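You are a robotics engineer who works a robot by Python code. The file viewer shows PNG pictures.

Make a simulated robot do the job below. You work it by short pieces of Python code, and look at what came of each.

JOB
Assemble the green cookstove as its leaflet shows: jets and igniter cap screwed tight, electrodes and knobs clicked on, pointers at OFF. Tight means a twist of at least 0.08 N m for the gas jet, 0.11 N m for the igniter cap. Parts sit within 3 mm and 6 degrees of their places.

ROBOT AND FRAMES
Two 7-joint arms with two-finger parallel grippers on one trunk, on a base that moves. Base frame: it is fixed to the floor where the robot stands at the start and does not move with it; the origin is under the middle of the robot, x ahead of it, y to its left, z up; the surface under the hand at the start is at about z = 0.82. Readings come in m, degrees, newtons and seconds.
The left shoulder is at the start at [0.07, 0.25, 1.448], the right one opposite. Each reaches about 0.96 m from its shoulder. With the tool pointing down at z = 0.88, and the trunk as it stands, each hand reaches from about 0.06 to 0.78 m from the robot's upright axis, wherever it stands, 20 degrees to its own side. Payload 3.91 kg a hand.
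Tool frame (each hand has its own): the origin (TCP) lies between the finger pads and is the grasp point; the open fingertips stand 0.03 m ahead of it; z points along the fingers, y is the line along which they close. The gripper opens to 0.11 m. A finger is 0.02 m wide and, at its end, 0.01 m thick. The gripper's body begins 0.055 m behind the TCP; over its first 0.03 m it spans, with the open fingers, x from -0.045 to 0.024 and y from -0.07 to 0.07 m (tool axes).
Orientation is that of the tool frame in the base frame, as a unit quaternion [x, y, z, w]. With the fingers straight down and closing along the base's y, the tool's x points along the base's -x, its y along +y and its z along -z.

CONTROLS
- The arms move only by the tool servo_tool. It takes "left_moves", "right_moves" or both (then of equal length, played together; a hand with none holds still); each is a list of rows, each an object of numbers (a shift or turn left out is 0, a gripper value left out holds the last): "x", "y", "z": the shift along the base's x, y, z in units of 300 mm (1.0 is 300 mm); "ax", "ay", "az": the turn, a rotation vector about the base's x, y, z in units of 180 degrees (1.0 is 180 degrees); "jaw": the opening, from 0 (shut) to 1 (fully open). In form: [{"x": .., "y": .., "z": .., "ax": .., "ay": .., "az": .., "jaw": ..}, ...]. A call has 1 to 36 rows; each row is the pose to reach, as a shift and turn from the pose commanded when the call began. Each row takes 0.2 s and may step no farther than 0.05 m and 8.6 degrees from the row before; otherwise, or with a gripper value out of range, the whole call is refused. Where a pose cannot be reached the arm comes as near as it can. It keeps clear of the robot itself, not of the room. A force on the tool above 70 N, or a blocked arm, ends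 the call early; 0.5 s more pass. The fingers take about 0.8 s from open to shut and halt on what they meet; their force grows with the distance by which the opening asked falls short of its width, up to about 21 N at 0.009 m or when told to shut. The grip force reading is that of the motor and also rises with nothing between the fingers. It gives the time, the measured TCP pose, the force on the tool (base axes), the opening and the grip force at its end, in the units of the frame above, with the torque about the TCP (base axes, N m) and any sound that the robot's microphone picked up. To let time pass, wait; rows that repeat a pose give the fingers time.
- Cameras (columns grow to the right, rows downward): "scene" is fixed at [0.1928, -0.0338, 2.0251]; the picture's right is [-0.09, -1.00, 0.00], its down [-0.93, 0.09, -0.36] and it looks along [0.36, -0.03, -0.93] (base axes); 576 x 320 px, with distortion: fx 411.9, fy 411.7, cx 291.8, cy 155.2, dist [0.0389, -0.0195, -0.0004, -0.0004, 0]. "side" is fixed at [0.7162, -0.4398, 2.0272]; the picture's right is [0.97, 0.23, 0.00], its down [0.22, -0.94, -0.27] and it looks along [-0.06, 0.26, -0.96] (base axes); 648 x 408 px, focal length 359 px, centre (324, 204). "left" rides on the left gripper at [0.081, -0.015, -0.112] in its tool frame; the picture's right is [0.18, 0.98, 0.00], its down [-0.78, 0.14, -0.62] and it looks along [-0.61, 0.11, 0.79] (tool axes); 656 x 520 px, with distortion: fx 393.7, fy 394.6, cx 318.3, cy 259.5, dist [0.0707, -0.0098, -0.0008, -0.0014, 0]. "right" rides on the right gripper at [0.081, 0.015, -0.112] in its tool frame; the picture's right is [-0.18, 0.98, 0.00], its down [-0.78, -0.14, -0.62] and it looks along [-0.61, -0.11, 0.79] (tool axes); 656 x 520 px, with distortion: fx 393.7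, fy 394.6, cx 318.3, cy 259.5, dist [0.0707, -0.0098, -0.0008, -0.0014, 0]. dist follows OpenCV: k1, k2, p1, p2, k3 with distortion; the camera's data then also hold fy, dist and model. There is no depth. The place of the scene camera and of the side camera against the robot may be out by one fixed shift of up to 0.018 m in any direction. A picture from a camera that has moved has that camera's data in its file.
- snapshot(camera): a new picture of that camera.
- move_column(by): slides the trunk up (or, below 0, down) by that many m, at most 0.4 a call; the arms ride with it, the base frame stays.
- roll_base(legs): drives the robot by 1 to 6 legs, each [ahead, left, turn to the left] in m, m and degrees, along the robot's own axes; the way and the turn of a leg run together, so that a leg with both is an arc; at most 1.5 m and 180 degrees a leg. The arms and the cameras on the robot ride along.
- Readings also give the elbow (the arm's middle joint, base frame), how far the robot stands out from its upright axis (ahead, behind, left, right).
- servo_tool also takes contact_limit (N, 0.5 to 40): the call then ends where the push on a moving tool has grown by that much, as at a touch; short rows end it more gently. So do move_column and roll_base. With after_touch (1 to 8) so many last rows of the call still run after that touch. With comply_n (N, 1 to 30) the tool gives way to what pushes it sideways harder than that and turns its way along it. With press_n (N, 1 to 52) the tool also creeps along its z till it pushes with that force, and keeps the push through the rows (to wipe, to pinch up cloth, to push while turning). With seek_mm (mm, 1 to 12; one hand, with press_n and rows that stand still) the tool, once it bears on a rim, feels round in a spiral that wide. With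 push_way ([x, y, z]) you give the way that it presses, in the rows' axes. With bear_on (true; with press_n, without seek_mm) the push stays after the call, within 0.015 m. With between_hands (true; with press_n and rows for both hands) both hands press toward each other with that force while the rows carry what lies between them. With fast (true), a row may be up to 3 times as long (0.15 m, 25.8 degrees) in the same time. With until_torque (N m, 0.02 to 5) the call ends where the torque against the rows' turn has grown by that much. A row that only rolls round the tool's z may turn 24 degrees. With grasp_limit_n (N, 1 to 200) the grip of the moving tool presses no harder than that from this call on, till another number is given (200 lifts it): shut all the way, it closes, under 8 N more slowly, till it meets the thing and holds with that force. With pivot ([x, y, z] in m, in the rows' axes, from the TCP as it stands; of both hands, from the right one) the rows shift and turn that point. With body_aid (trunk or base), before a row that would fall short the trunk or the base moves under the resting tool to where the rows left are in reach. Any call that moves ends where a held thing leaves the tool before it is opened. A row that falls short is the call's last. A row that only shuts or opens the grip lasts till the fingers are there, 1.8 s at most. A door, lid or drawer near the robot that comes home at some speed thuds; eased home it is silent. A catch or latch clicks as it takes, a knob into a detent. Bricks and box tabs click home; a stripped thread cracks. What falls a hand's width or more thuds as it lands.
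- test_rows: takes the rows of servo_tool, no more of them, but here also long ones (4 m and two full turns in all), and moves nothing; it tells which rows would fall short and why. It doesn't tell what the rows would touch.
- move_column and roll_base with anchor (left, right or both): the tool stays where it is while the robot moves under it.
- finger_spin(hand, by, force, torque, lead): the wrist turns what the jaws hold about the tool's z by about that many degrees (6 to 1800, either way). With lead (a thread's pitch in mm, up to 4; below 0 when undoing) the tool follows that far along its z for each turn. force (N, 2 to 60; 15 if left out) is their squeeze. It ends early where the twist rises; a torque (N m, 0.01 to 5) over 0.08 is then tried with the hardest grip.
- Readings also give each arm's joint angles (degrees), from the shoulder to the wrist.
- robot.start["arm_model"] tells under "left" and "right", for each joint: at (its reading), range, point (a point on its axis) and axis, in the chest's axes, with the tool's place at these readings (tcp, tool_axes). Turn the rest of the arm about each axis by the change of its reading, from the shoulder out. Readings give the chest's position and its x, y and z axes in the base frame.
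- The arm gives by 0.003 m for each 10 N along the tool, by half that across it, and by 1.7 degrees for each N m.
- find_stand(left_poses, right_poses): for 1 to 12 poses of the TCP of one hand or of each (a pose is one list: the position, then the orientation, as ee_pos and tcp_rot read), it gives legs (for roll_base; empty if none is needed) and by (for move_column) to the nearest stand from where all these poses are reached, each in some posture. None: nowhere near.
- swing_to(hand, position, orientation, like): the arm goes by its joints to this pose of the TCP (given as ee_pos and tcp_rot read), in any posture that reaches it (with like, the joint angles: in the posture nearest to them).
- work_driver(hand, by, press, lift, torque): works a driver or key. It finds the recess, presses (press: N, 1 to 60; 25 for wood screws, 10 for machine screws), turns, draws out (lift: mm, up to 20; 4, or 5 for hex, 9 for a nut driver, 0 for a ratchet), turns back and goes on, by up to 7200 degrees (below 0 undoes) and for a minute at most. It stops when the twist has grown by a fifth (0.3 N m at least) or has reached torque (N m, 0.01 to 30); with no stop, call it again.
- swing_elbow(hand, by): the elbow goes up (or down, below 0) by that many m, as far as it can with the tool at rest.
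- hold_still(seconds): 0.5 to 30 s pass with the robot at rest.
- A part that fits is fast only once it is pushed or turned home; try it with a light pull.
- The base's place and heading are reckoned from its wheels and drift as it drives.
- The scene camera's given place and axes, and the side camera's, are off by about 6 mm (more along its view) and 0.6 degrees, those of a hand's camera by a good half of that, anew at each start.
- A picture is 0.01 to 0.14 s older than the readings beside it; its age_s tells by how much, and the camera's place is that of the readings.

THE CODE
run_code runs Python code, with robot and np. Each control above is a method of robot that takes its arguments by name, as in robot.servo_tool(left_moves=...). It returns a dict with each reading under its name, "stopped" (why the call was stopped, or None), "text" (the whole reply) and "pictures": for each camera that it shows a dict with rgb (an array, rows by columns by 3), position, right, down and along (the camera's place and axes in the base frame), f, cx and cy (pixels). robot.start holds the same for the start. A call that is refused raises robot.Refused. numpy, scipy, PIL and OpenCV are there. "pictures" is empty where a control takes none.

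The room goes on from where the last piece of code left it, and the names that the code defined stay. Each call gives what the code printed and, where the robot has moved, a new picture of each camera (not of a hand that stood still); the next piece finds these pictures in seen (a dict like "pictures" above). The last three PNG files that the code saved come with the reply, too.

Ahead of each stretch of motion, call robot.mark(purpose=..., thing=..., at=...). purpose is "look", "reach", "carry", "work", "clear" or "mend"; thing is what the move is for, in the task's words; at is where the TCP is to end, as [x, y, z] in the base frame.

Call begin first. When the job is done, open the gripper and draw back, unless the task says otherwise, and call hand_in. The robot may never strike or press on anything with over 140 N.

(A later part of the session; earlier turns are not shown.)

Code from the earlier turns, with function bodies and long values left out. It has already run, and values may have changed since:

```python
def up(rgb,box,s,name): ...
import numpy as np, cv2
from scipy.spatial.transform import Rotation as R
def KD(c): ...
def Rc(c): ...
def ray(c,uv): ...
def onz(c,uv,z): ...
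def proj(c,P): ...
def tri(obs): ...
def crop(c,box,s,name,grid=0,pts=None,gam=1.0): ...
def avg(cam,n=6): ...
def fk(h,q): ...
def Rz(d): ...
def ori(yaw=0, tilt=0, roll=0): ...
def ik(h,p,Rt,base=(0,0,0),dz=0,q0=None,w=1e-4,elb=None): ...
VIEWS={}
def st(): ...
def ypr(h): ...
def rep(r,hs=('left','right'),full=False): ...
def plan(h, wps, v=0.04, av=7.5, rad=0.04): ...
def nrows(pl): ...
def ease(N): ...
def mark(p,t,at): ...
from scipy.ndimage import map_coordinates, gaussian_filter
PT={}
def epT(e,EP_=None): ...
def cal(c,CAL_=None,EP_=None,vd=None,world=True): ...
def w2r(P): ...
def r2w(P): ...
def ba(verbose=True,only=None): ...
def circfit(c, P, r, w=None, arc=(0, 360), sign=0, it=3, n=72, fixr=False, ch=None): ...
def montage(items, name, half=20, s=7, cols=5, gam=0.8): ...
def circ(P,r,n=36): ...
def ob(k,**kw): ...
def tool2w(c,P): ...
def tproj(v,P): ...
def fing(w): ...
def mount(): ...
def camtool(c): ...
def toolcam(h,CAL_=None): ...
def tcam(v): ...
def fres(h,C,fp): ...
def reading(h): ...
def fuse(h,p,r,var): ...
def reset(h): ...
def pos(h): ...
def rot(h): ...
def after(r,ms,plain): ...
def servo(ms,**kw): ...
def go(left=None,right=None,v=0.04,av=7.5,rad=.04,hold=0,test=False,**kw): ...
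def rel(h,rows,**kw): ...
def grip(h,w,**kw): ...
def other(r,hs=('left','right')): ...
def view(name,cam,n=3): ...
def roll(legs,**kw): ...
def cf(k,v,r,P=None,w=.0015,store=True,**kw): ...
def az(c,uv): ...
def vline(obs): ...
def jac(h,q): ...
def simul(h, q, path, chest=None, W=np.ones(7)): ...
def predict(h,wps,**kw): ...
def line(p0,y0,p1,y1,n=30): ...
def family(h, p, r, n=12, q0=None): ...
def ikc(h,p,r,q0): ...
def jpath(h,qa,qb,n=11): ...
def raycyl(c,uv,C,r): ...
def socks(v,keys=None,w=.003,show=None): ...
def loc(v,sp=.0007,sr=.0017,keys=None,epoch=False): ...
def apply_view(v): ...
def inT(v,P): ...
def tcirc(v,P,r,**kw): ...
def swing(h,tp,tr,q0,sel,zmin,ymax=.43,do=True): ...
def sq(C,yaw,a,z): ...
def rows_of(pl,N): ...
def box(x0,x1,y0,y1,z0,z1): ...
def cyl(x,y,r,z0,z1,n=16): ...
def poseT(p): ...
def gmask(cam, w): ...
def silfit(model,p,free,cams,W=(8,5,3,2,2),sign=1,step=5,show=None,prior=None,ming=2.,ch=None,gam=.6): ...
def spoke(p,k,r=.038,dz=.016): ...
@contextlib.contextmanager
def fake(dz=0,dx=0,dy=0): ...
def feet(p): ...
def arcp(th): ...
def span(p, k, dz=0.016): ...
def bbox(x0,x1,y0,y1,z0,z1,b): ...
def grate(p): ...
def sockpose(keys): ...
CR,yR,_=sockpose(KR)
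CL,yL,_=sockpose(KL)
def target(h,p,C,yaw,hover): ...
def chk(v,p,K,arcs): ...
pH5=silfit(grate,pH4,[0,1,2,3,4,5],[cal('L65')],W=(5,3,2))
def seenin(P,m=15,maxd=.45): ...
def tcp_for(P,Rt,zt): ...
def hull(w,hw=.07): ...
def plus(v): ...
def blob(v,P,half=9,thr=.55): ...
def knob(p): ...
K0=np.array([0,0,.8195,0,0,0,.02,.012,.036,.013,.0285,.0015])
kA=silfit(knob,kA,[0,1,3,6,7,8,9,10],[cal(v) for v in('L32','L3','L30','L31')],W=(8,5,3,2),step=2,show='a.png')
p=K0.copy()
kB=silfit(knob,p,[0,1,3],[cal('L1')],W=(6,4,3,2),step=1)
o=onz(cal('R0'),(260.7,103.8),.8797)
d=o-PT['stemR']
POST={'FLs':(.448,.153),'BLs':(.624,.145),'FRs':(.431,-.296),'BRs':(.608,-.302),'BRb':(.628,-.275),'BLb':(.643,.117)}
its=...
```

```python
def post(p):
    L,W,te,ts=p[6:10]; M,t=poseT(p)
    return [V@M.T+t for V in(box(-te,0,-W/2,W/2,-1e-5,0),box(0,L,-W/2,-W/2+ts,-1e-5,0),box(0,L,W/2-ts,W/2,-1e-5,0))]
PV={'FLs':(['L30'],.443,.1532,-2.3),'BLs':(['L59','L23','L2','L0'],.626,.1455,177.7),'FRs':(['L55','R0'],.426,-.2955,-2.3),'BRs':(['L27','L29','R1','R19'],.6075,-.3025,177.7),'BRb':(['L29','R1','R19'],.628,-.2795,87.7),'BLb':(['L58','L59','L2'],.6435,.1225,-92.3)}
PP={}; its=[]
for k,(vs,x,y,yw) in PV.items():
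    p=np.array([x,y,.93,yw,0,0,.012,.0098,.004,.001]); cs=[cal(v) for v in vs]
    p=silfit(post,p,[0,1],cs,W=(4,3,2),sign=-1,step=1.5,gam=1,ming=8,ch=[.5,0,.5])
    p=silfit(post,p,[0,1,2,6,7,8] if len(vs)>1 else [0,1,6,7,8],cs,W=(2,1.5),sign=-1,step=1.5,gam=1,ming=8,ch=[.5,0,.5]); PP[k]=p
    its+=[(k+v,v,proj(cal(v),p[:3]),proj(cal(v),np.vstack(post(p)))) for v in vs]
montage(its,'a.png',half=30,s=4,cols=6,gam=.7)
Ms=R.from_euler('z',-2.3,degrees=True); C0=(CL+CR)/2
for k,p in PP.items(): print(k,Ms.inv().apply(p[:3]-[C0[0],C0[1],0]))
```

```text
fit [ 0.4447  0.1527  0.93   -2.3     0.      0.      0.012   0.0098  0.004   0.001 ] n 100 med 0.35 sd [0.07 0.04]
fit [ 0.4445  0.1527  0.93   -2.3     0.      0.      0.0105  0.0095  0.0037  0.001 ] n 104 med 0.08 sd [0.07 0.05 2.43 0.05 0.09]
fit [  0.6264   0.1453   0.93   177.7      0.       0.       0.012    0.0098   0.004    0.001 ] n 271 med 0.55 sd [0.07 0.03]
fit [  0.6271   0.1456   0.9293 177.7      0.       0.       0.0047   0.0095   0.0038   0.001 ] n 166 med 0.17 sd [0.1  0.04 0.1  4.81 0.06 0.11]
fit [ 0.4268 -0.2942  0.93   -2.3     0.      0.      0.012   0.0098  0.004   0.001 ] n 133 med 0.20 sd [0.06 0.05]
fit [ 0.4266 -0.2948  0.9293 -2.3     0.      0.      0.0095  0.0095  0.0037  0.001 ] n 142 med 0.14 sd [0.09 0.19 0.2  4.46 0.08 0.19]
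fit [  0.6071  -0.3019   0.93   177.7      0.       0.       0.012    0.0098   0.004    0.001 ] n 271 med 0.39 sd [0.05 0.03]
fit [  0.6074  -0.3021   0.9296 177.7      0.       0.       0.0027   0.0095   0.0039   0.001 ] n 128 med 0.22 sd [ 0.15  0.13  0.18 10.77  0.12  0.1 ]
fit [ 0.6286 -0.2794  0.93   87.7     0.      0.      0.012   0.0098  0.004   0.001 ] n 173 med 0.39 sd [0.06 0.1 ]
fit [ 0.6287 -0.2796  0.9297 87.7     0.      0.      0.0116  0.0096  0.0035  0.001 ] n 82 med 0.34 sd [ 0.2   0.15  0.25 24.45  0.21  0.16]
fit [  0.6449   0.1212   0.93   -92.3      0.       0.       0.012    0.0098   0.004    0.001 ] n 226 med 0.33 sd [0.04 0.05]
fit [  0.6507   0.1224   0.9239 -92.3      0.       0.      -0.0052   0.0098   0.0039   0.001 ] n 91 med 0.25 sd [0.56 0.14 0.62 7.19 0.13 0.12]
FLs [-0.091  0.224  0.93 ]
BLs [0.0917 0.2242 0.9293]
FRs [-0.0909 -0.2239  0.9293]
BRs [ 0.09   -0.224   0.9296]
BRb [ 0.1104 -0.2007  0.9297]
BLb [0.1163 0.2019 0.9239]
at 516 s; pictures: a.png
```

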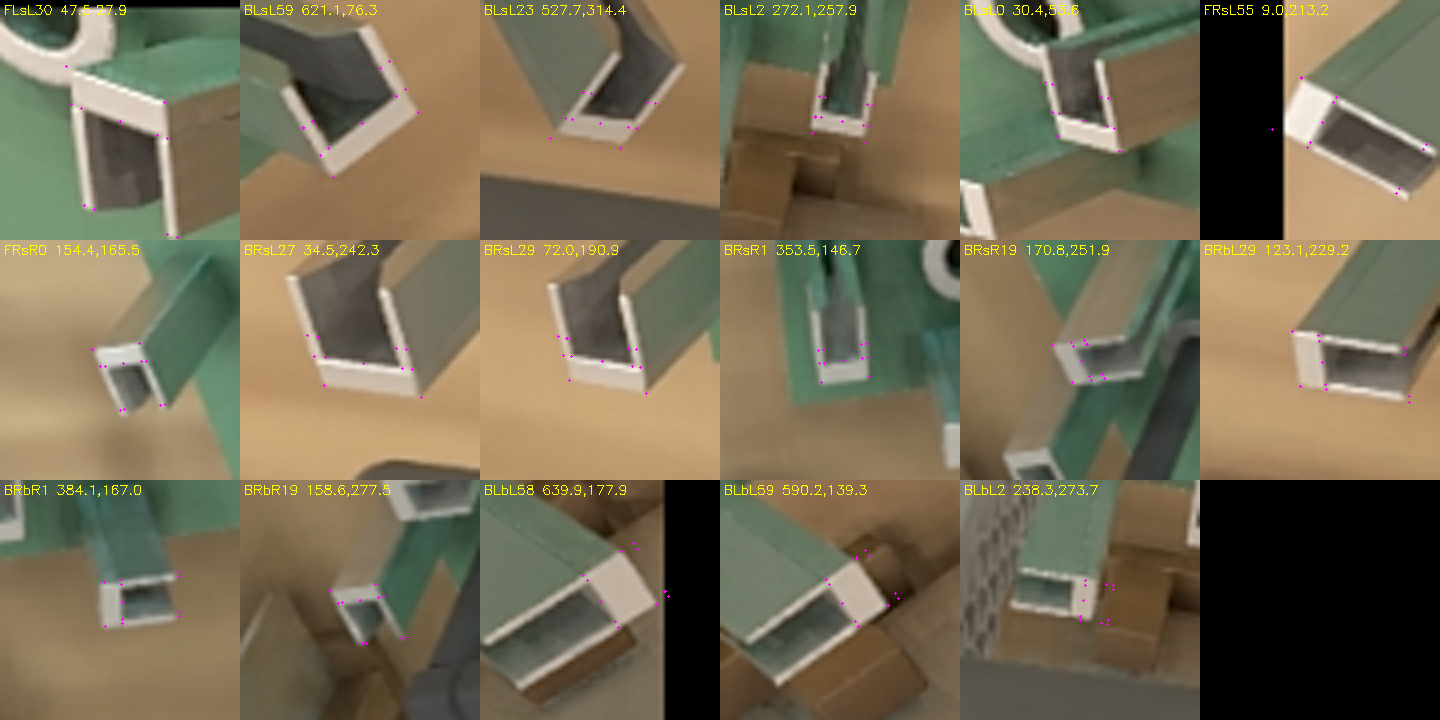

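```python
C0=np.array([C0[0],C0[1],0.])
def S2W(P): return Ms.apply(np.array(P,float))+C0
def W2S(P): return Ms.inv().apply(np.array(P,float)-C0)
OBX={'stove':(-.19,.125,-.245,.245,.82,.88),'cap':(-.156,-.126,-.015,.015,.88,.91)}
for sx in(1,-1):
    for sy in(1,-1): OBX['post%d%d'%(sx,sy)]=(*sorted([sx*.079,sx*.095]),*sorted([sy*.219,sy*.229]),.88,.93)
    OBX['postb%d'%sx]=(.1055,.115,*sorted([sx*.189,sx*.205]),.88,.93)
    OBX['grate%d'%sx]=(-.093,.093,*sorted([sx*.013,sx*.199]),.952,.962)
    OBX['spokex%d'%sx]=(-.084,.084,*sorted([sx*.102,sx*.110]),.952,.966)
    OBX['spokey%d'%sx]=(-.004,.004,*sorted([sx*.022,sx*.19]),.952,.966)
def fill(x0,x1,y0,y1,z0,z1,d=.004):
    g=np.meshgrid(*[np.linspace(a,b,max(2,int(abs(b-a)/d)+1)) for a,b in((x0,x1),(y0,y1),(z0,z1))]); return np.stack(g,-1).reshape(-1,3)
def parts(w,h='left'):
    s=-1 if h=='left' else 1
    return {'tip':np.vstack([fill(-.01,.01,sg*w/2,sg*(w/2+.012),.012,.03) for sg in(1,-1)]),
      'finger':np.vstack([fill(-.012,.012,sg*w/2,sg*(w/2+.02),-.055,.012) for sg in(1,-1)]),
      'body':fill(-.045,.024,-.07,.07,-.085,-.055),'cam':fill(.055,.11,s*.015-.025,s*.015+.025,-.145,-.095)}
def clear(tp,tr,w,h='left',extra={}):
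    out=[]
    for n,P in parts(w,h).items():
        Q=W2S(tr.apply(P)+tp); best=(9,'')
        for k,b in {**OBX,**extra}.items():
            lo=np.array(b[0::2]);hi=np.array(b[1::2]); d=np.linalg.norm(np.maximum(0,np.maximum(lo-Q,Q-hi)),axis=1).min()
            best=min(best,(d,k))
        out.append('%s %.0f %s'%(n,best[0]*1e3,best[1]))
    return '; '.join(out)
def kgrasp(k,yaw,tilt,z0=.8195):
    Rt=ori(yaw,tilt); low=.0097*abs(np.sin(np.radians(tilt)))
    return tcp_for([k[0],k[1],z0+.0132+.0012+low],Rt,.03),Rt
for dy,tilts in((0,(0,-5,-8,-12)),(180,(0,10,15,20))):
    for tl in tilts:
        g,Rt=kgrasp(kA,kA[3]+dy,tl); print(dy,tl,'pick',clear(g,Rt,.03))
        g,Rt=kgrasp(PT['stemL'],-2.3+dy,tl,.880); print('      place',clear(g,Rt,.026))
```

```text
0 0 pick tip 21 stove; finger 15 stove; body 9 post-11; cam 0 grate1
      place tip 14 stove; finger 32 stove; body 18 grate1; cam 119 grate1
0 -5 pick tip 21 stove; finger 16 stove; body 17 post-11; cam 7 grate1
      place tip 14 stove; finger 31 grate1; body 11 spokex1; cam 112 grate1
0 -8 pick tip 21 stove; finger 17 stove; body 21 post-11; cam 13 grate1
      place tip 14 stove; finger 27 grate1; body 8 spokex1; cam 108 grate1
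0 -12 pick tip 21 stove; finger 19 stove; body 27 post-11; cam 23 grate1
      place tip 14 stove; finger 22 grate1; body 4 spokex1; cam 103 grate1
180 0 pick tip 21 stove; finger 15 stove; body 0 post-11; cam 95 post-11
      place tip 14 stove; finger 32 stove; body 30 grate1; cam 56 spokex1
180 10 pick tip 21 stove; finger 18 stove; body 4 post-11; cam 113 post-11
      place tip 14 stove; finger 25 grate1; body 17 grate1; cam 35 spokey1
180 15 pick tip 21 stove; finger 19 stove; body 12 post-11; cam 116 stove
      place tip 14 stove; finger 18 grate1; body 11 grate1; cam 23 spokey1
180 20 pick tip 21 stove; finger 21 stove; body 20 post-11; cam 119 stove
      place tip 14 stove; finger 12 grate1; body 7 spokex1; cam 12 spokey1
at 516 s; pictures: none, as the robot has not moved
```

```python
gk,Rk=kgrasp(kA,kA[3]+180,15); print(gk)
p0=pos('left')
wl=[(p0+[-.003,0,.095],ori(145),None),([.40,.10,1.025],ori(220,5),.03),(gk+[-.005,.012,.12],Rk,None),(gk+[0,0,.03],None,None)]
o=predict('left',wl+[(gk,None,None)],rad=.03); print(np.round(o[::5],2))
t=go(left=wl+[(gk,None,None)],test=True,rad=.03)
assert 'every row' in t and o[:,8].max()<.44
mark('reach','knob',gk)
go(left=wl,rad=.03)
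view('L80','left')
k1=silfit(knob,kA,[0,1,3],[cal('L80')],W=(6,4,3,2),step=2,show='a.png')
```

```text
[0.4766 0.2219 0.8654]
pred q [ 27.  69. -91. 101.  49. -26. -13.] elbow [0.31  0.445 1.339] max y 0.473 min z 1.228 err 0.0000
[[  45.02   29.95 -116.51  117.77   30.83  -75.09 -114.38    0.48    0.26    1.23    0.  ]
 [  47.32   32.11 -113.69  127.22   32.87  -81.62 -109.16    0.49    0.28    1.24    0.  ]
 [  45.47   43.26 -107.43  134.8    34.25  -82.64  -93.52    0.45    0.34    1.27    0.  ]
 [  39.41   65.93  -97.45  136.36   39.05  -69.7   -65.99    0.35    0.44    1.34    0.  ]
 [  35.     79.44  -90.7   126.7    49.53  -46.35  -38.68    0.29    0.47    1.41    0.  ]
 [  31.46   80.76  -88.93  115.88   53.34  -31.94  -14.89    0.28    0.47    1.41    0.  ]
 [  28.88   73.82  -89.96  107.77   49.74  -28.82  -12.93    0.3     0.46    1.37    0.  ]
 [  27.65   70.49  -90.4   103.31   48.78  -26.97  -12.74    0.31    0.45    1.35    0.  ]]
28 every row is in reach
Traceback (most recent call last):
  File "code157", line 6, in <module>
    assert 'every row' in t and o[:,8].max()<.44
           ^^^^^^^^^^^^^^^^^^^^^^^^^^^^^^^^^^^^^
AssertionError
at 516 s; pictures: scene, side
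```

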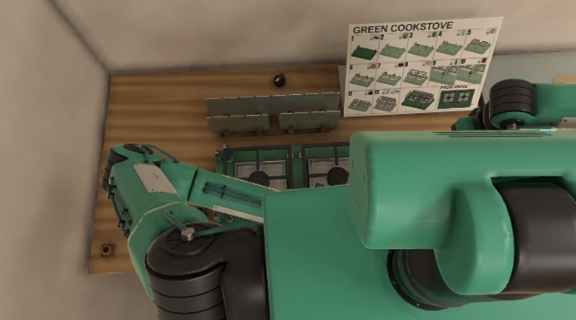

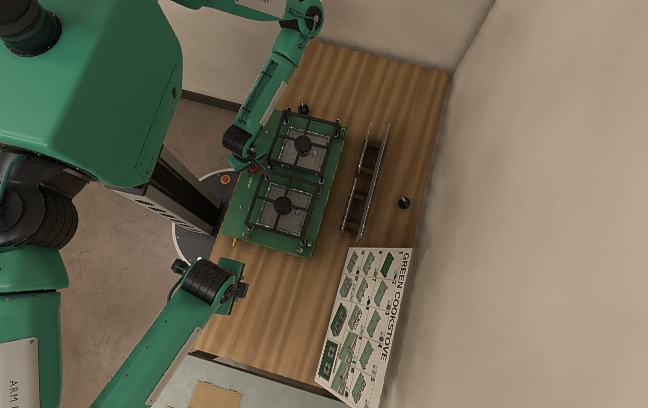

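```python
mark('clear','igniter cap',p0+[-.003,0,.1])
go(left=[(p0+[-.003,0,.1],None,None)])
pre=gk+[-.003,.008,.13]
swing('left',pre,Rk,[0,35,-20,110,20,-80,-40],lambda F:np.abs(F[:,8]-.33)+(F[:,9]>1.3),.985,do=False)
```

```text
t 517.2 stopped: None {"left joints allow a turn about the tool's z of": [90.0, -340.0]}
  left p [0.3832, -0.0704, 1.0203] ypr [138.7  -1.4  -0.5] F [0.7, 0.0, -0.3] T [0.0, 0.01, 0.02] w 0.045 gf 0.1 elb [0.5   0.273 1.256] q [  50   31 -113  132   36  -86 -110]
    est [ 0.3826 -0.0705  1.0201]
goal [-32.5   39.27   9.84 119.7   50.26 -77.75 -53.27   0.09   0.33   1.21]
[[ 0.379 -0.073  1.02   1.223  0.503  0.269  1.256  0.38  -0.077  1.21 ]
 [ 0.405 -0.13   1.038 12.634  0.431  0.278  1.197  0.421 -0.091  1.224]
 [ 0.453 -0.123  1.043 21.48   0.346  0.29   1.163  0.469 -0.055  1.219]
 [ 0.495 -0.052  1.025 24.762  0.256  0.304  1.154  0.499  0.027  1.198]
 [ 0.505  0.072  1.    22.291  0.167  0.319  1.172  0.494  0.144  1.176]
 [ 0.474  0.23   0.995 14.994  0.088  0.335  1.214  0.451  0.274  1.179]]
at 517 s; pictures: scene, left, side
```

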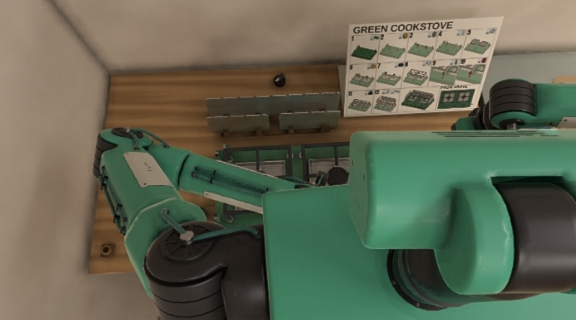

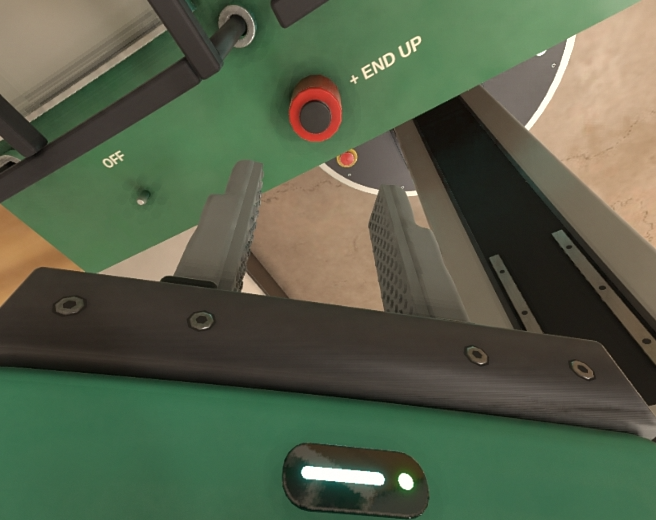

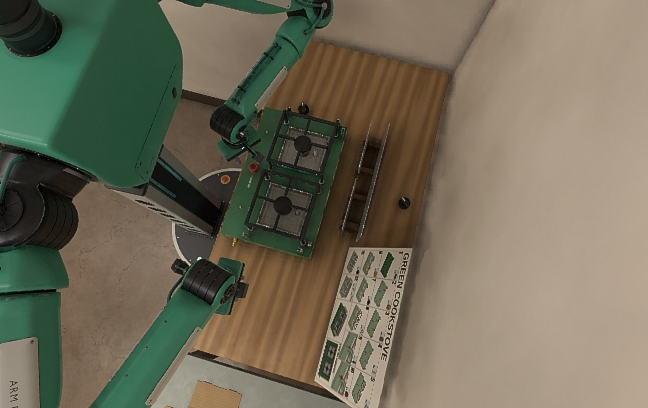

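```python
view('L80','left')
pre=gk+[-.003,.008,.175]
mark('reach','knob',gk)
swing('left',pre,Rk,[0,35,-20,110,20,-80,-40],lambda F:np.abs(F[:,8]-.375)+(F[:,9]>1.33),1.015)
wl=[(gk+[-.002,.005,.09],Rk,.03),(gk+[0,0,.022],None,None)]
o=predict('left',wl+[(gk,None,None)]); assert o[:,8].max()<.44
go(left=wl,v=.035)
view('L81','left')
k1=silfit(knob,kA,[0,1,3],[cal('L81')],W=(6,4,3,2),step=2,show='a.png')
```

```text
view L80 cam-derived [ 0.3809 -0.0709  1.0192] est [ 0.382  -0.0707  1.0198]
goal [-35.45  47.3   11.57 125.21  55.6  -76.95 -46.39   0.1    0.38   1.25]
[[ 0.379 -0.073  1.02   1.223  0.503  0.269  1.256  0.38  -0.077  1.21 ]
 [ 0.398 -0.12   1.04  13.109  0.425  0.288  1.2    0.419 -0.082  1.225]
 [ 0.439 -0.104  1.046 21.758  0.336  0.309  1.173  0.461 -0.037  1.222]
 [ 0.475 -0.029  1.035 24.505  0.246  0.331  1.174  0.485  0.049  1.208]
 [ 0.487  0.09   1.025 21.661  0.164  0.354  1.202  0.479  0.16   1.202]
 [ 0.474  0.23   1.04  14.996  0.097  0.376  1.254  0.451  0.274  1.224]]
t 521.2 stopped: None 
  left p [0.4742, 0.2314, 1.0405] ypr [-63.3 -15.1   0.1] F [0.3, 0.4, 0.1] T [0.01, 0.01, 0.0] w 0.045 gf 0.0 elb [0.098 0.382 1.259] q [-36  48  11 126  56 -76 -46]
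[0.379, 0.29, 0.636, 0.692]
pred q [-25.  38.  -6. 101.  46. -61. -57.] elbow [0.117 0.325 1.191] max y 0.384 min z 1.191 err 0.0000
t 522.7 stopped: None {"left joints allow a turn about the tool's z of": [150.0, -190.0]}
  left p [0.4742, 0.2209, 0.8872] ypr [-63.  -14.9  -0.1] F [0.3, 0.1, 0.0] T [-0.01, 0.01, -0.01] w 0.0297 gf 0.1 elb [0.112 0.335 1.201] q [-27  39  -5 105  46 -63 -54]
    est [0.475  0.2212 0.8873]
   view L81 cam-derived [0.4755 0.2205 0.8876] est [0.4752 0.2209 0.8874]
fit [  0.4803   0.216    0.8195 116.1197   0.       0.       0.0198   0.0132   0.0386   0.013    0.0272   0.0015] n 127 med 0.18 sd [0.04 0.04 0.71]
at 523 s; pictures: scene, left, side, a.png
```

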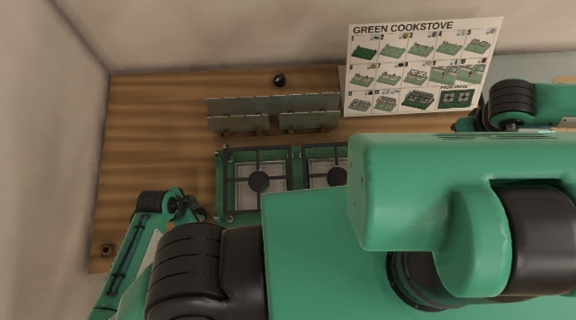

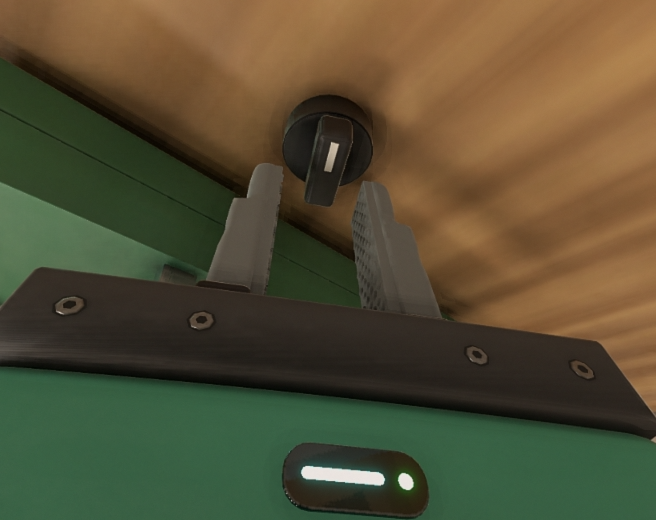

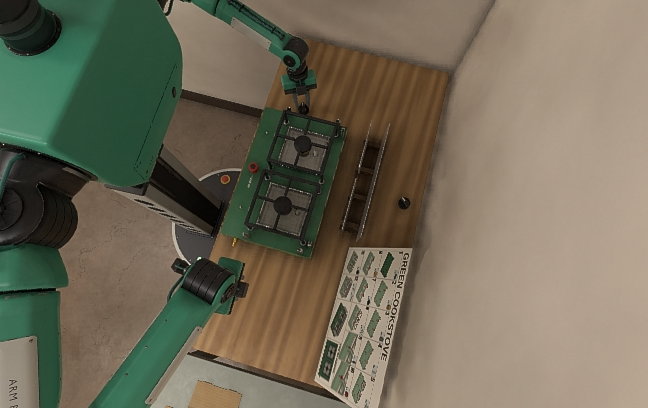

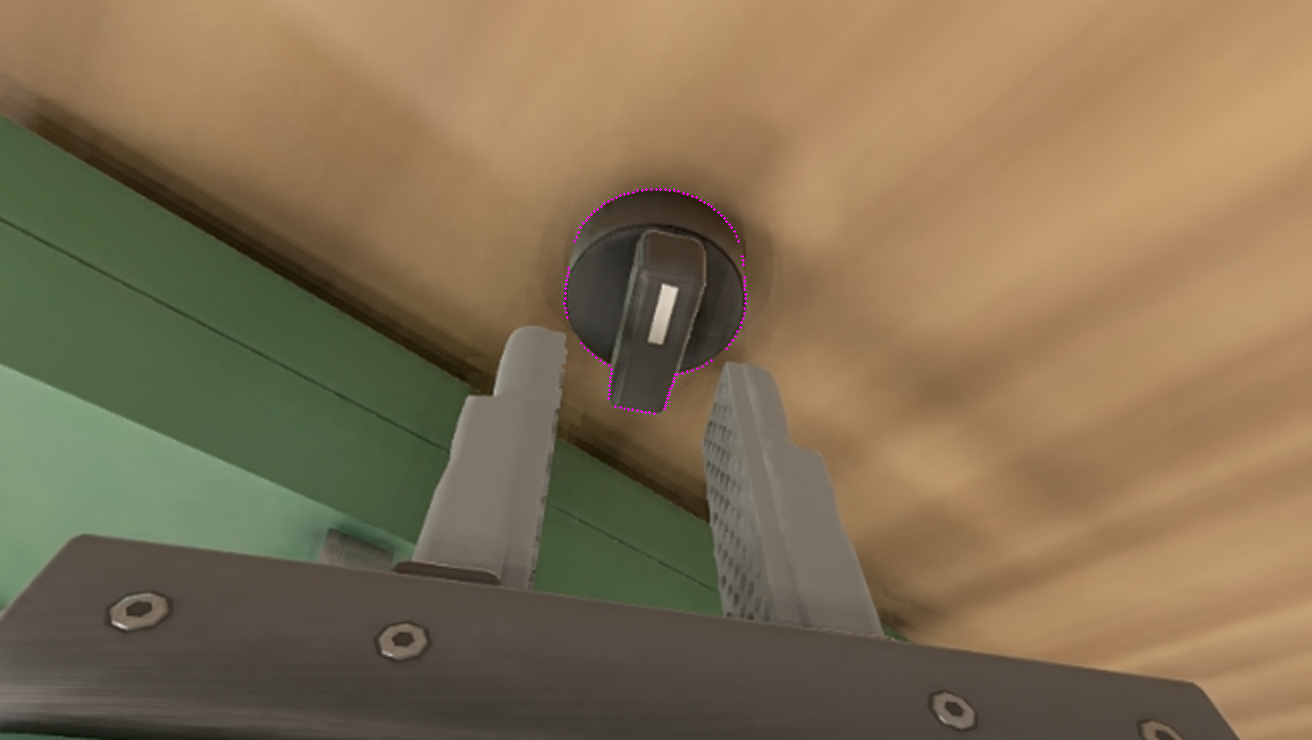

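```python
r=rel('left',[(.0003,.0005,z) for z in(-.004,-.009,-.014,-.018,-.021,-.022)],contact_limit=5)
grip('left',0)
view('L82','left')
k2=silfit(knob,k1,[0,1,3],[cal('L82')],W=(4,3,2),step=2,show='a.png')
def ktarget(k,stem,gap):
    Q=R.from_euler('z',-2.3-k[3],degrees=True)
    return np.array(stem)+[0,0,gap]+Q.apply(pos('left')-k[:3]),Q*rot('left')
tp,tr=ktarget(k2,PT['stemL'],.004); print(tp)
p0=pos('left')
wl=[(p0+[-.003,.008,.06],None,None),(p0+[-.02,.0,.14],None,None),([tp[0],tp[1]+.02,1.005],tr,None),(tp+[0,0,.03],None,None),(tp,None,None)]
o=predict('left',wl,rad=.03); print(np.round(o[::5],2)); go(left=wl,test=True,rad=.03)
```

```text
t 524.2 stopped: None {"left joints allow a turn about the tool's z of": [140.0, -190.0]}
  left p [0.4764, 0.2218, 0.8659] ypr [-63.  -14.9  -0.2] F [-0.2, 0.3, -1.5] T [0.0, -0.02, 0.0] w 0.0297 gf 0.0 elb [0.116 0.327 1.192] q [-26  38  -6 101  46 -61 -56]
    est [0.4758 0.2215 0.8656]
t 524.8 stopped: None {"left joints allow a turn about the tool's z of": [140.0, -190.0]}
  left p [0.4761, 0.2211, 0.8656] ypr [-62.9 -14.9  -0.2] F [0.1, -0.4, -0.4] T [0.0, 0.0, 0.01] w 0.013 gf 21.1 elb [0.117 0.329 1.195] q [-26  38  -6 101  46 -61 -56]
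    {'left_mean force': [-0.09, -0.03, -0.05]}
    est [0.4759 0.2214 0.8656]
   view L82 cam-derived [0.4769 0.2214 0.8657] est [0.4761 0.2214 0.8656]
fit [  0.4793   0.2149   0.8195 116.9715   0.       0.       0.0198   0.0132   0.0386   0.013    0.0272   0.0015] n 73 med 0.12 sd [0.05 0.05 0.95]
[0.3975 0.0681 0.9411]
pred q [  -3.   46.  -49.  120.   38.  -90. -128.] elbow [0.233 0.36  1.199] max y 0.416 min z 1.193 err 0.0000
[[ -25.33   38.12   -6.43  100.64   45.95  -61.08  -56.13    0.12    0.33    1.19    0.  ]
 [ -28.12   40.89   -3.39  106.72   47.59  -64.06  -53.58    0.11    0.34    1.21    0.  ]
 [ -31.76   43.69    0.55  113.79   49.34  -67.27  -50.37    0.1     0.36    1.23    0.  ]
 [ -36.13   45.8     5.02  121.93   50.52  -70.71  -46.27    0.09    0.37    1.25    0.  ]
 [ -19.76   57.55  -21.43  126.32   54.07  -79.26  -90.54    0.18    0.42    1.27    0.  ]
 [  -2.9    51.    -45.55  128.28   42.72  -94.68 -125.41    0.24    0.38    1.22    0.  ]
 [  -2.72   48.2   -47.43  125.37   40.17  -93.89 -125.72    0.24    0.37    1.21    0.  ]
 [  -2.89   46.8   -48.49  122.45   38.62  -92.12 -126.65    0.23    0.36    1.2     0.  ]]
23 every row is in reach
at 525 s; pictures: scene, left, side, a.png
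```

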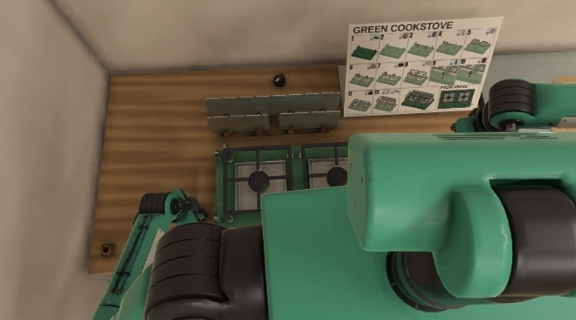

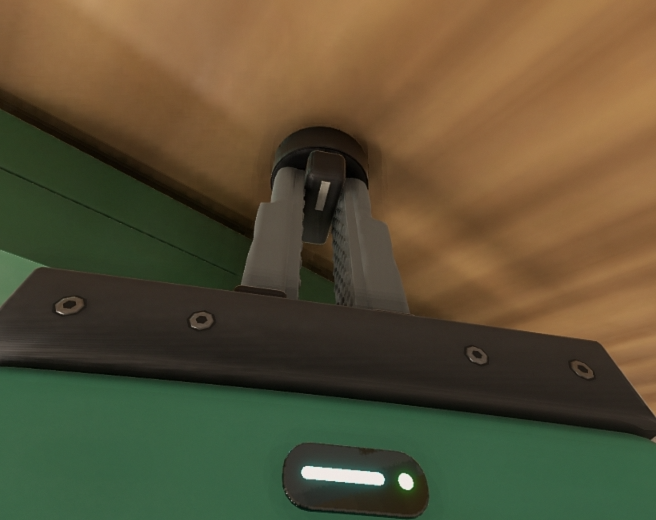

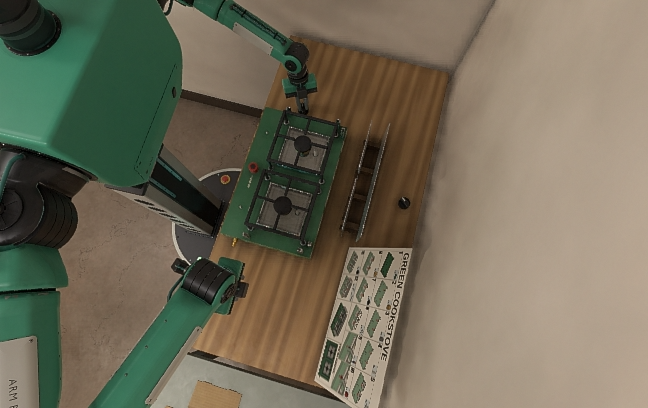

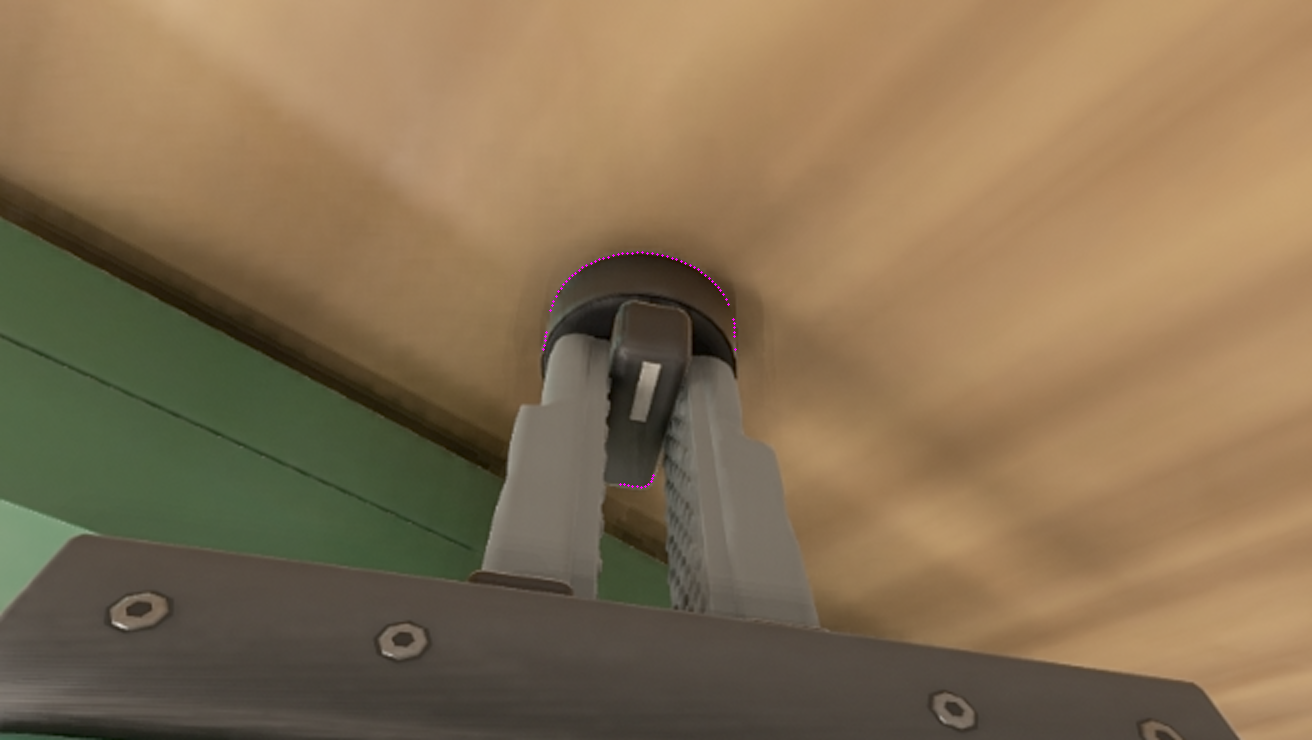

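```python
mark('carry','knob',tp-[0,0,.015])
wl=wl[:3]+[(tp+[0,0,.022],None,None)]
go(left=wl,rad=.03,hold=1)
view('L83','left'); c=cal('L83')
def carried(k,v0,v1):
    a,b=VIEWS[v0],VIEWS[v1]; Q=b['tr']*a['tr'].inv(); p=k.copy()
    p[:3]=b['tp']+Q.apply(k[:3]-a['tp']); p[3:6]=(Q*R.from_euler('ZYX',k[3:6],degrees=True)).as_euler('ZYX',degrees=True); return p
k3=carried(k2,'L82','L83'); print(k3[:6])
k3f=silfit(knob,k3,[0,1],[c],W=(3,2),step=2)
u=blob('L83',PT['stemL'],half=6); print(onz(c,u,.891))
crop(c,(240,60,400,260),5,'a.png',gam=.6,pts=np.vstack([proj(c,circ(PT['stemL'],.0022,12)),proj(c,circ([*PT['stemL'][:2],.88],.003,12)),proj(c,knob(k3)[0])]))
```

```text
t 529.8 stopped: None {"left joints allow a turn about the tool's z of": [60.0, -220.0]}
  left p [0.398, 0.0684, 0.9627] ypr [177.9 -15.   -0.1] F [-0.2, 0.0, -0.2] T [0.02, -0.01, 0.02] w 0.0129 gf 21.5 elb [0.233 0.362 1.198] q [  -3   47  -48  124   39  -94 -127]
    est [0.3979 0.0684 0.9627]
   view L83 cam-derived [0.3992 0.0667 0.9624] est [0.3985 0.0676 0.9626]
[ 0.3911  0.0679  0.9165 -2.1803  0.1619 -0.0574]
fit [ 0.3911  0.0678  0.9165 -2.1803  0.1619 -0.0574  0.0198  0.0132  0.0386  0.013   0.0272  0.0015] n 77 med 0.29 sd [0.05 0.05]
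[0.3962 0.0688 0.891 ]
at 530 s; pictures: scene, left, side, a.png
```

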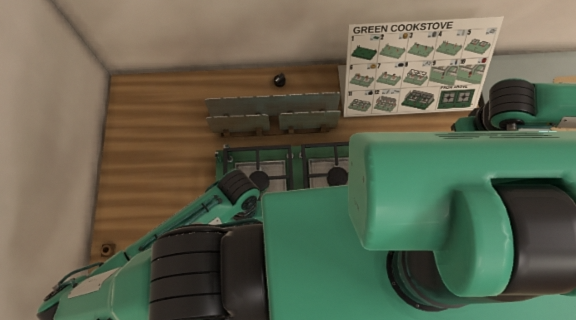

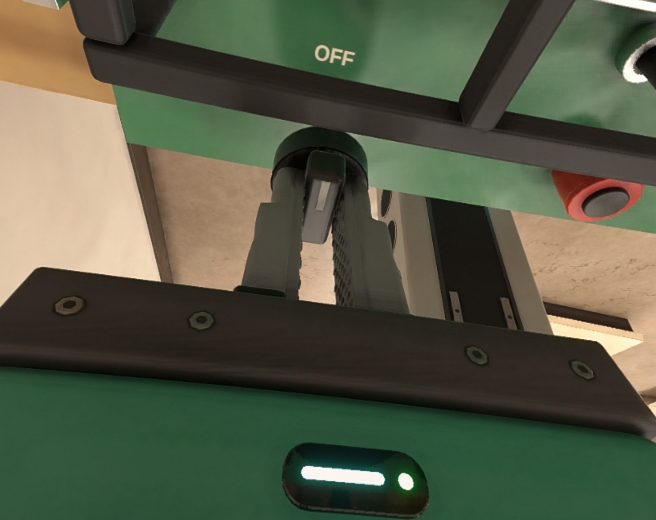

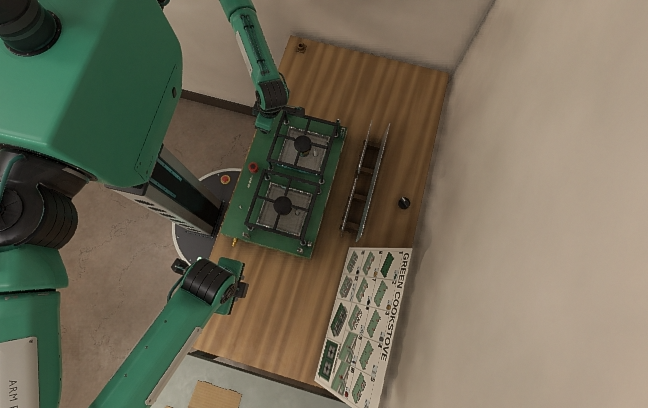

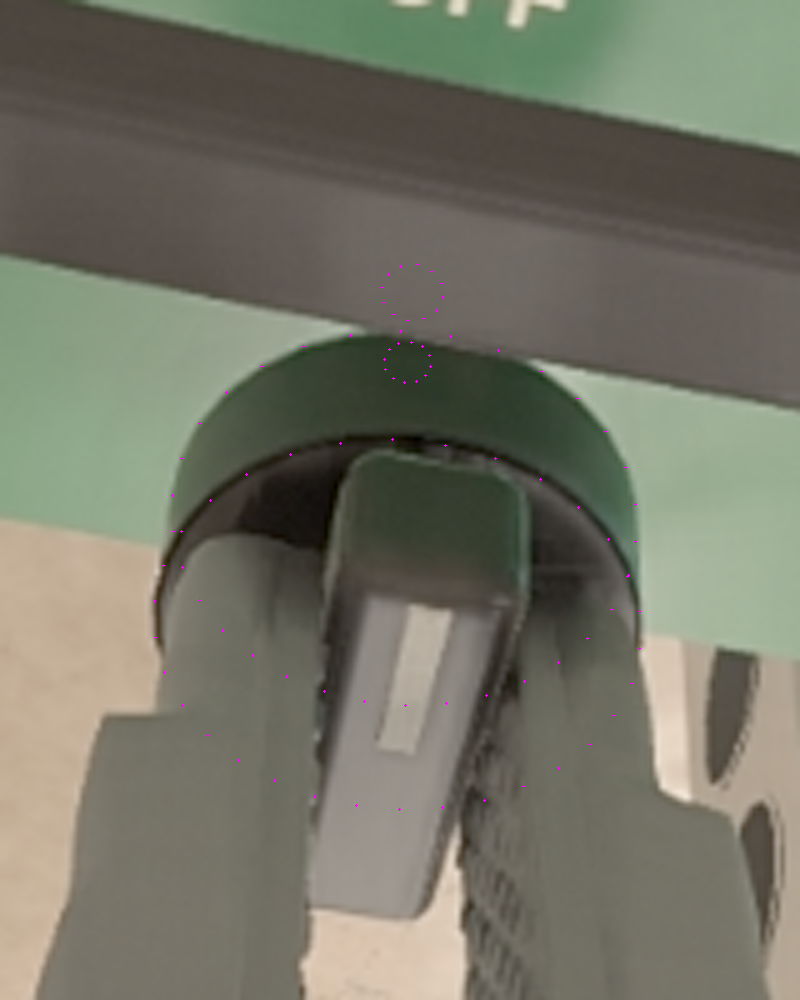

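```python
def offmark(v,stem):
    c=cal(v); P=np.array([stem[0]+.0293,stem[1]-.0012,.8797])
    for _ in range(2):
        g=np.mgrid[-.007:.0071:.0002,-.013:.0131:.0002].reshape(2,-1).T; Q=P+Ms.apply(np.c_[g,0*g[:,0]]); U=proj(c,Q)
        I=map_coordinates(c['rgb'][...,0],[U[:,1],U[:,0]],order=1); lo=np.median(I); Wt=np.clip((I-lo)/(np.percentile(I,99)-lo)-.25,0,.6)
        P=(Q*Wt[:,None]).sum(0)/Wt.sum()
    return P
offs=[]
for v in('L80','L33','L5','L20','L21','L35'):
    c_=cal(v); o=offmark(v,PT['stemL']); s_=onz(c_,blob(v,PT['stemL'],half=7),.891); print(v,np.round(proj(c_,o)),o,s_,W2S(o)-W2S(s_))
for v in('R0','L17'):
    c_=cal(v); o=offmark(v,PT['stemR']); s_=onz(c_,blob(v,PT['stemR'],half=7),.891); print(v,np.round(proj(c_,o)),o,s_,W2S(o)-W2S(s_))
print('now',offmark('L83',PT['stemL']))
silfit(grate,pH5,[0,1,2,3],[cal('L83')],W=(5,3,2))
```

```text
L80 [113. 159.] [0.4195 0.0688 0.8797] [0.39   0.0695 0.891 ] [ 0.0295  0.0005 -0.0113]
L33 [240.  54.] [0.4196 0.0679 0.8797] [0.39   0.0684 0.891 ] [ 0.0296  0.0008 -0.0113]
L5 [541. 187.] [0.4199 0.0681 0.8797] [0.3903 0.068  0.891 ] [ 0.0295  0.0012 -0.0113]
L20 [100. 146.] [0.4195 0.0681 0.8797] [0.3899 0.0684 0.891 ] [ 0.0295  0.0009 -0.0113]
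L21 [ 68. 225.] [0.4197 0.0679 0.8797] [0.3901 0.0684 0.891 ] [ 0.0296  0.0006 -0.0113]
L35 [237.  58.] [0.4198 0.0689 0.8797] [0.3901 0.0693 0.891 ] [ 0.0298  0.0008 -0.0113]
R0 [261. 104.] [ 0.4085 -0.2068  0.8797] [ 0.3789 -0.2065  0.891 ] [ 0.0296  0.0009 -0.0113]
L17 [518. 277.] [ 0.4081 -0.2071  0.8797] [ 0.3787 -0.2071  0.891 ] [ 0.0294  0.0012 -0.0113]
now [0.42   0.0683 0.8797]
fit [ 0.5312  0.032   0.9612 -2.399  -0.1927  0.2616  0.088   0.0096  0.01    0.008   0.012   0.026   0.0045  0.081   0.0014  0.004 ] n 275 med 0.34 sd [0.03 0.03 0.04 0.03]
at 530 s; pictures: none, as the robot has not moved
```

```python
OFFD=np.array([.0296,-.0004,0])
r=rel('left',[(-.0003,.0004,z) for z in(-.005,-.012,-.018,-.022,-.0235,-.0235)])
view('L84','left')
k3=carried(k2,'L82','L84'); st_=offmark('L84',PT['stemL'])-OFFD; print('knob',k3[:6],'stem',st_,'need',st_[:2]-k3[:2])
```

```text
t 531.2 stopped: None {"left joints allow a turn about the tool's z of": [60.0, -220.0]}
  left p [0.397, 0.0675, 0.94] ypr [177.9 -15.   -0.1] F [-0.2, 0.3, -0.4] T [0.03, -0.04, 0.01] w 0.0129 gf 21.0 elb [0.227 0.355 1.195] q [  -4   46  -49  120   37  -91 -128]
    est [0.3978 0.0678 0.9394]
   view L84 cam-derived [0.3978 0.0663 0.9393] est [0.3978 0.0674 0.9394]
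knob [ 0.3903  0.0678  0.8933 -2.1696  0.1833 -0.0557] stem [0.3904 0.0686 0.8797] need [0.0001 0.0009]
at 531 s; pictures: scene, left, side
```

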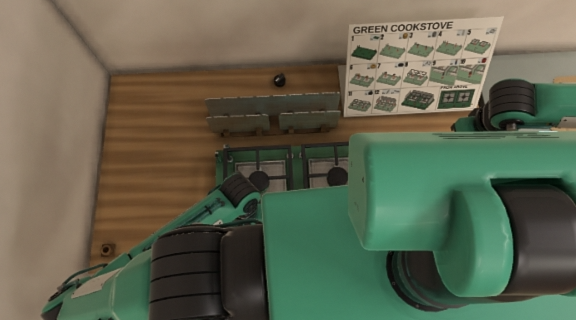

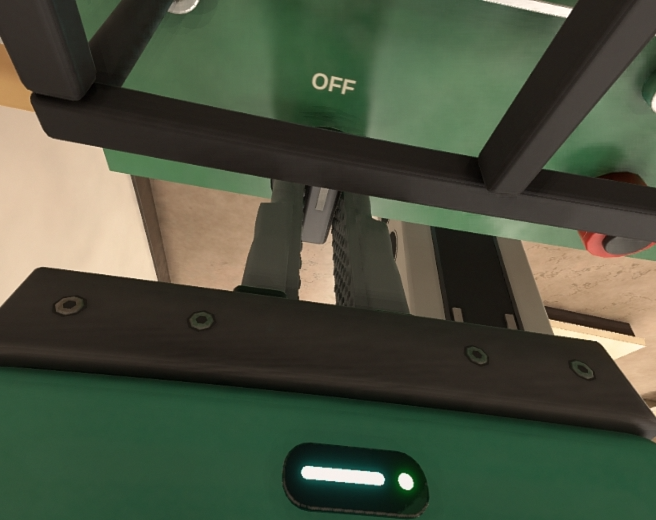

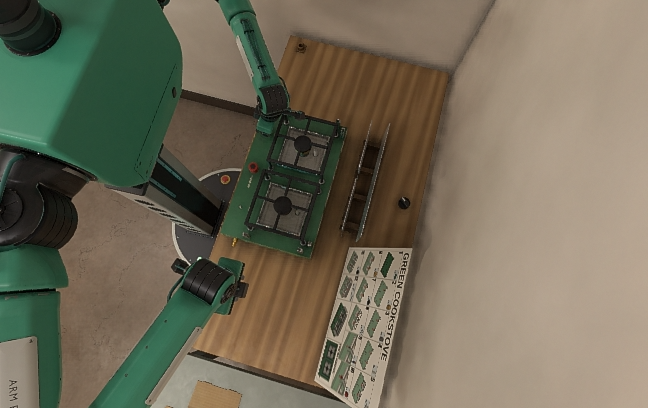

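```python
mark('work','knob',[.3978,.0682,.927])
z0=pos('left')[2]
r=rel('left',[(0,.0008,-.0005)]+[(0,.0008,-.0018-.0015*i) for i in range(10)],contact_limit=5)
print('down',z0-pos('left')[2],'knob bottom',k3[2]-(z0-pos('left')[2]))
```

```text
t 533.7 stopped: None {"left joints allow a turn about the tool's z of": [50.0, -220.0], 'heard': 'snap'}
  left p [0.3974, 0.0694, 0.9262] ypr [177.9 -15.   -0.1] F [0.8, 0.2, 2.7] T [0.03, -0.06, 0.02] w 0.0129 gf 21.4 elb [0.228 0.356 1.194] q [  -4   45  -49  118   37  -89 -128]
    est [0.3977 0.0685 0.9246]
down 0.014793415872153437 knob bottom 0.8784952856953522
at 534 s; pictures: scene, left, side
```

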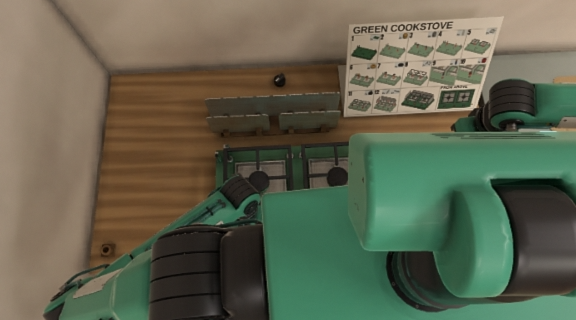

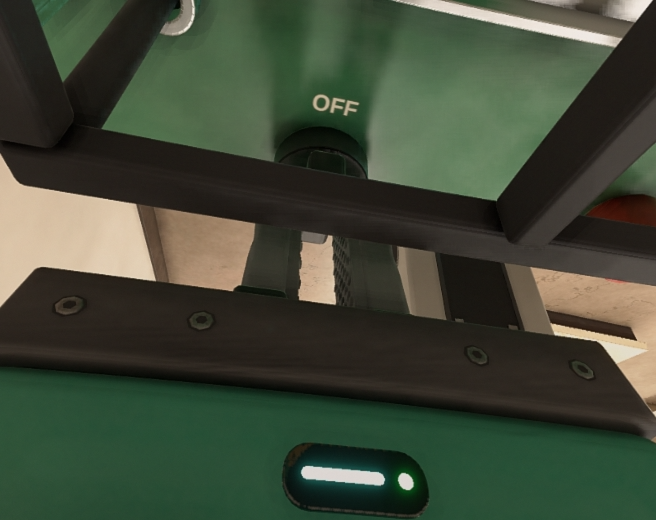

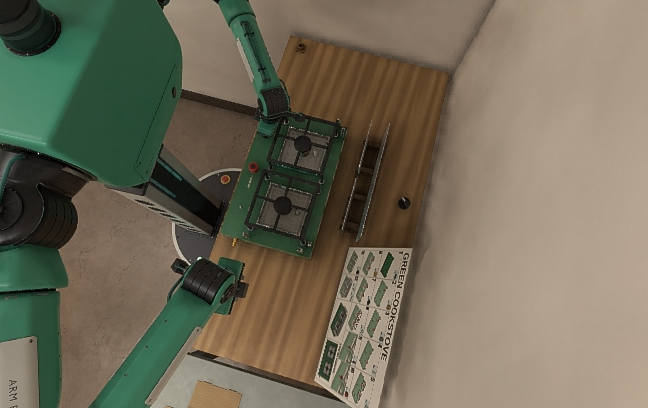

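```python
r=rel('left',[(0,0,.002),(0,0,.0042),(0,0,.0042),(0,0,.0042)])
```

```text
t 534.6 stopped: None {"left joints allow a turn about the tool's z of": [50.0, -220.0], 'heard': 'pop'}
  left p [0.3983, 0.0687, 0.9282] ypr [177.9 -15.   -0.1] F [0.0, 0.5, -0.6] T [0.02, 0.01, -0.01] w 0.0129 gf 21.1 elb [0.228 0.358 1.193] q [  -4   46  -49  119   37  -89 -128]
    {'left_mean force': [-0.24, -0.12, -1.07]}
    est [0.3978 0.0685 0.9286]
at 535 s; pictures: scene, side
```

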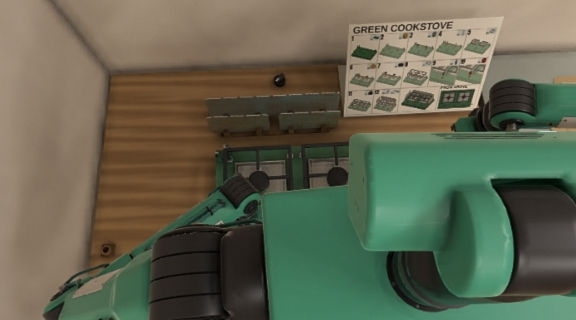

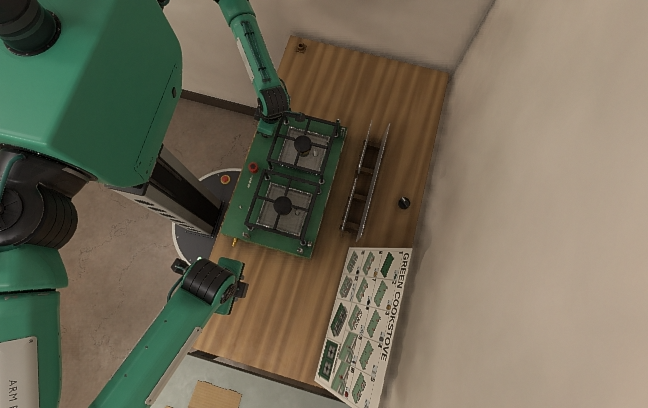

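```python
mark('mend','knob',[.3978,.0685,.925])
r=rel('left',[(0,0,.004),(0,0,.009),(0,0,.0115)])
view('L85','left')
k3=carried(k2,'L82','L85'); st_=offmark('L85',PT['stemL'])-OFFD; need=st_[:2]-k3[:2]; print('knob',k3[:6],'stem',st_,'need',need)
d=np.clip(need,-.0006,.0006)
r=rel('left',[(d[0],d[1],-.001)]+[(d[0],d[1],-.003-.002*i) for i in range(5)]+[(d[0],d[1],-.0125-.001*i) for i in range(7)],contact_limit=10)
```

```text
t 535.7 stopped: None {"left joints allow a turn about the tool's z of": [60.0, -220.0]}
  left p [0.3984, 0.069, 0.9395] ypr [177.9 -15.   -0.1] F [-0.3, -0.1, -0.2] T [-0.01, 0.03, 0.0] w 0.0129 gf 20.6 elb [0.23  0.361 1.2  ] q [  -3   46  -49  120   38  -91 -128]
    est [0.3979 0.0686 0.94  ]
   view L85 cam-derived [0.3971 0.068  0.9406] est [0.3978 0.0685 0.9401]
knob [ 0.3904  0.0689  0.894  -2.1651  0.1678 -0.0629] stem [0.3901 0.0687 0.8797] need [-0.0003 -0.0002]
t 539.0 stopped: stopped in row 13 (left hand): the force on the tool changed by as much as was asked; the commanded pose now lies on the row's line, as far along as the tool got {"left joints allow a turn about the tool's z of": [50.0, -220.0], 'heard': 'snap'}
  left p [0.3972, 0.0692, 0.9257] ypr [177.9 -15.   -0.2] F [0.5, 1.5, 2.8] T [0.07, -0.04, 0.0] w 0.0129 gf 20.8 elb [0.23  0.357 1.195] q [  -4   45  -49  118   36  -89 -129]
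    est [0.3972 0.0692 0.9257]
at 539 s; pictures: scene, side
```

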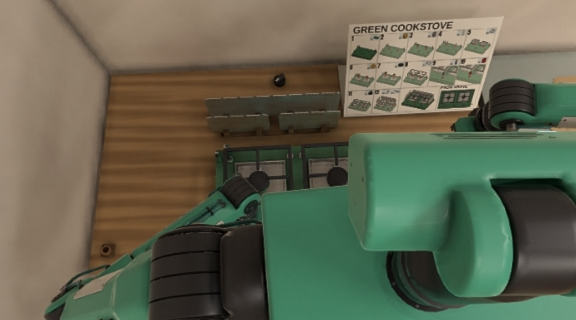

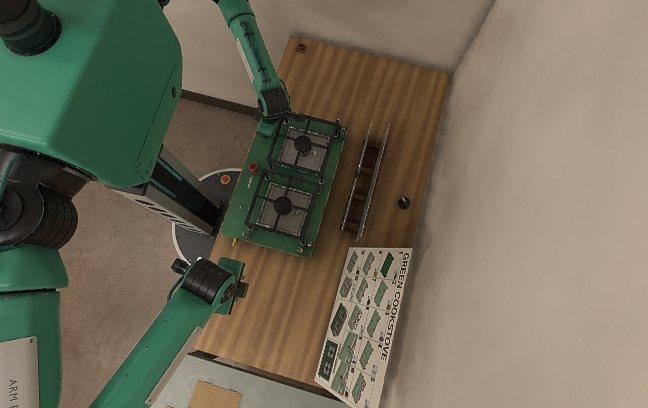

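```python
r=rel('left',[(0,0,.0008),(0,0,.0015),(0,0,.0015),(0,0,.0015),(0,0,.0015)])
```

```text
t 540.0 stopped: None {"left joints allow a turn about the tool's z of": [50.0, -220.0]}
  left p [0.3972, 0.0693, 0.9257] ypr [177.9 -15.   -0.2] F [0.4, -0.6, -5.9] T [0.01, -0.08, 0.02] w 0.0129 gf 20.8 elb [0.226 0.357 1.194] q [  -4   45  -49  118   36  -89 -129]
    {'left_mean force': [0.81, -0.19, -4.95]}
    est [0.3972 0.0693 0.9264]
at 540 s; pictures: scene, side
```

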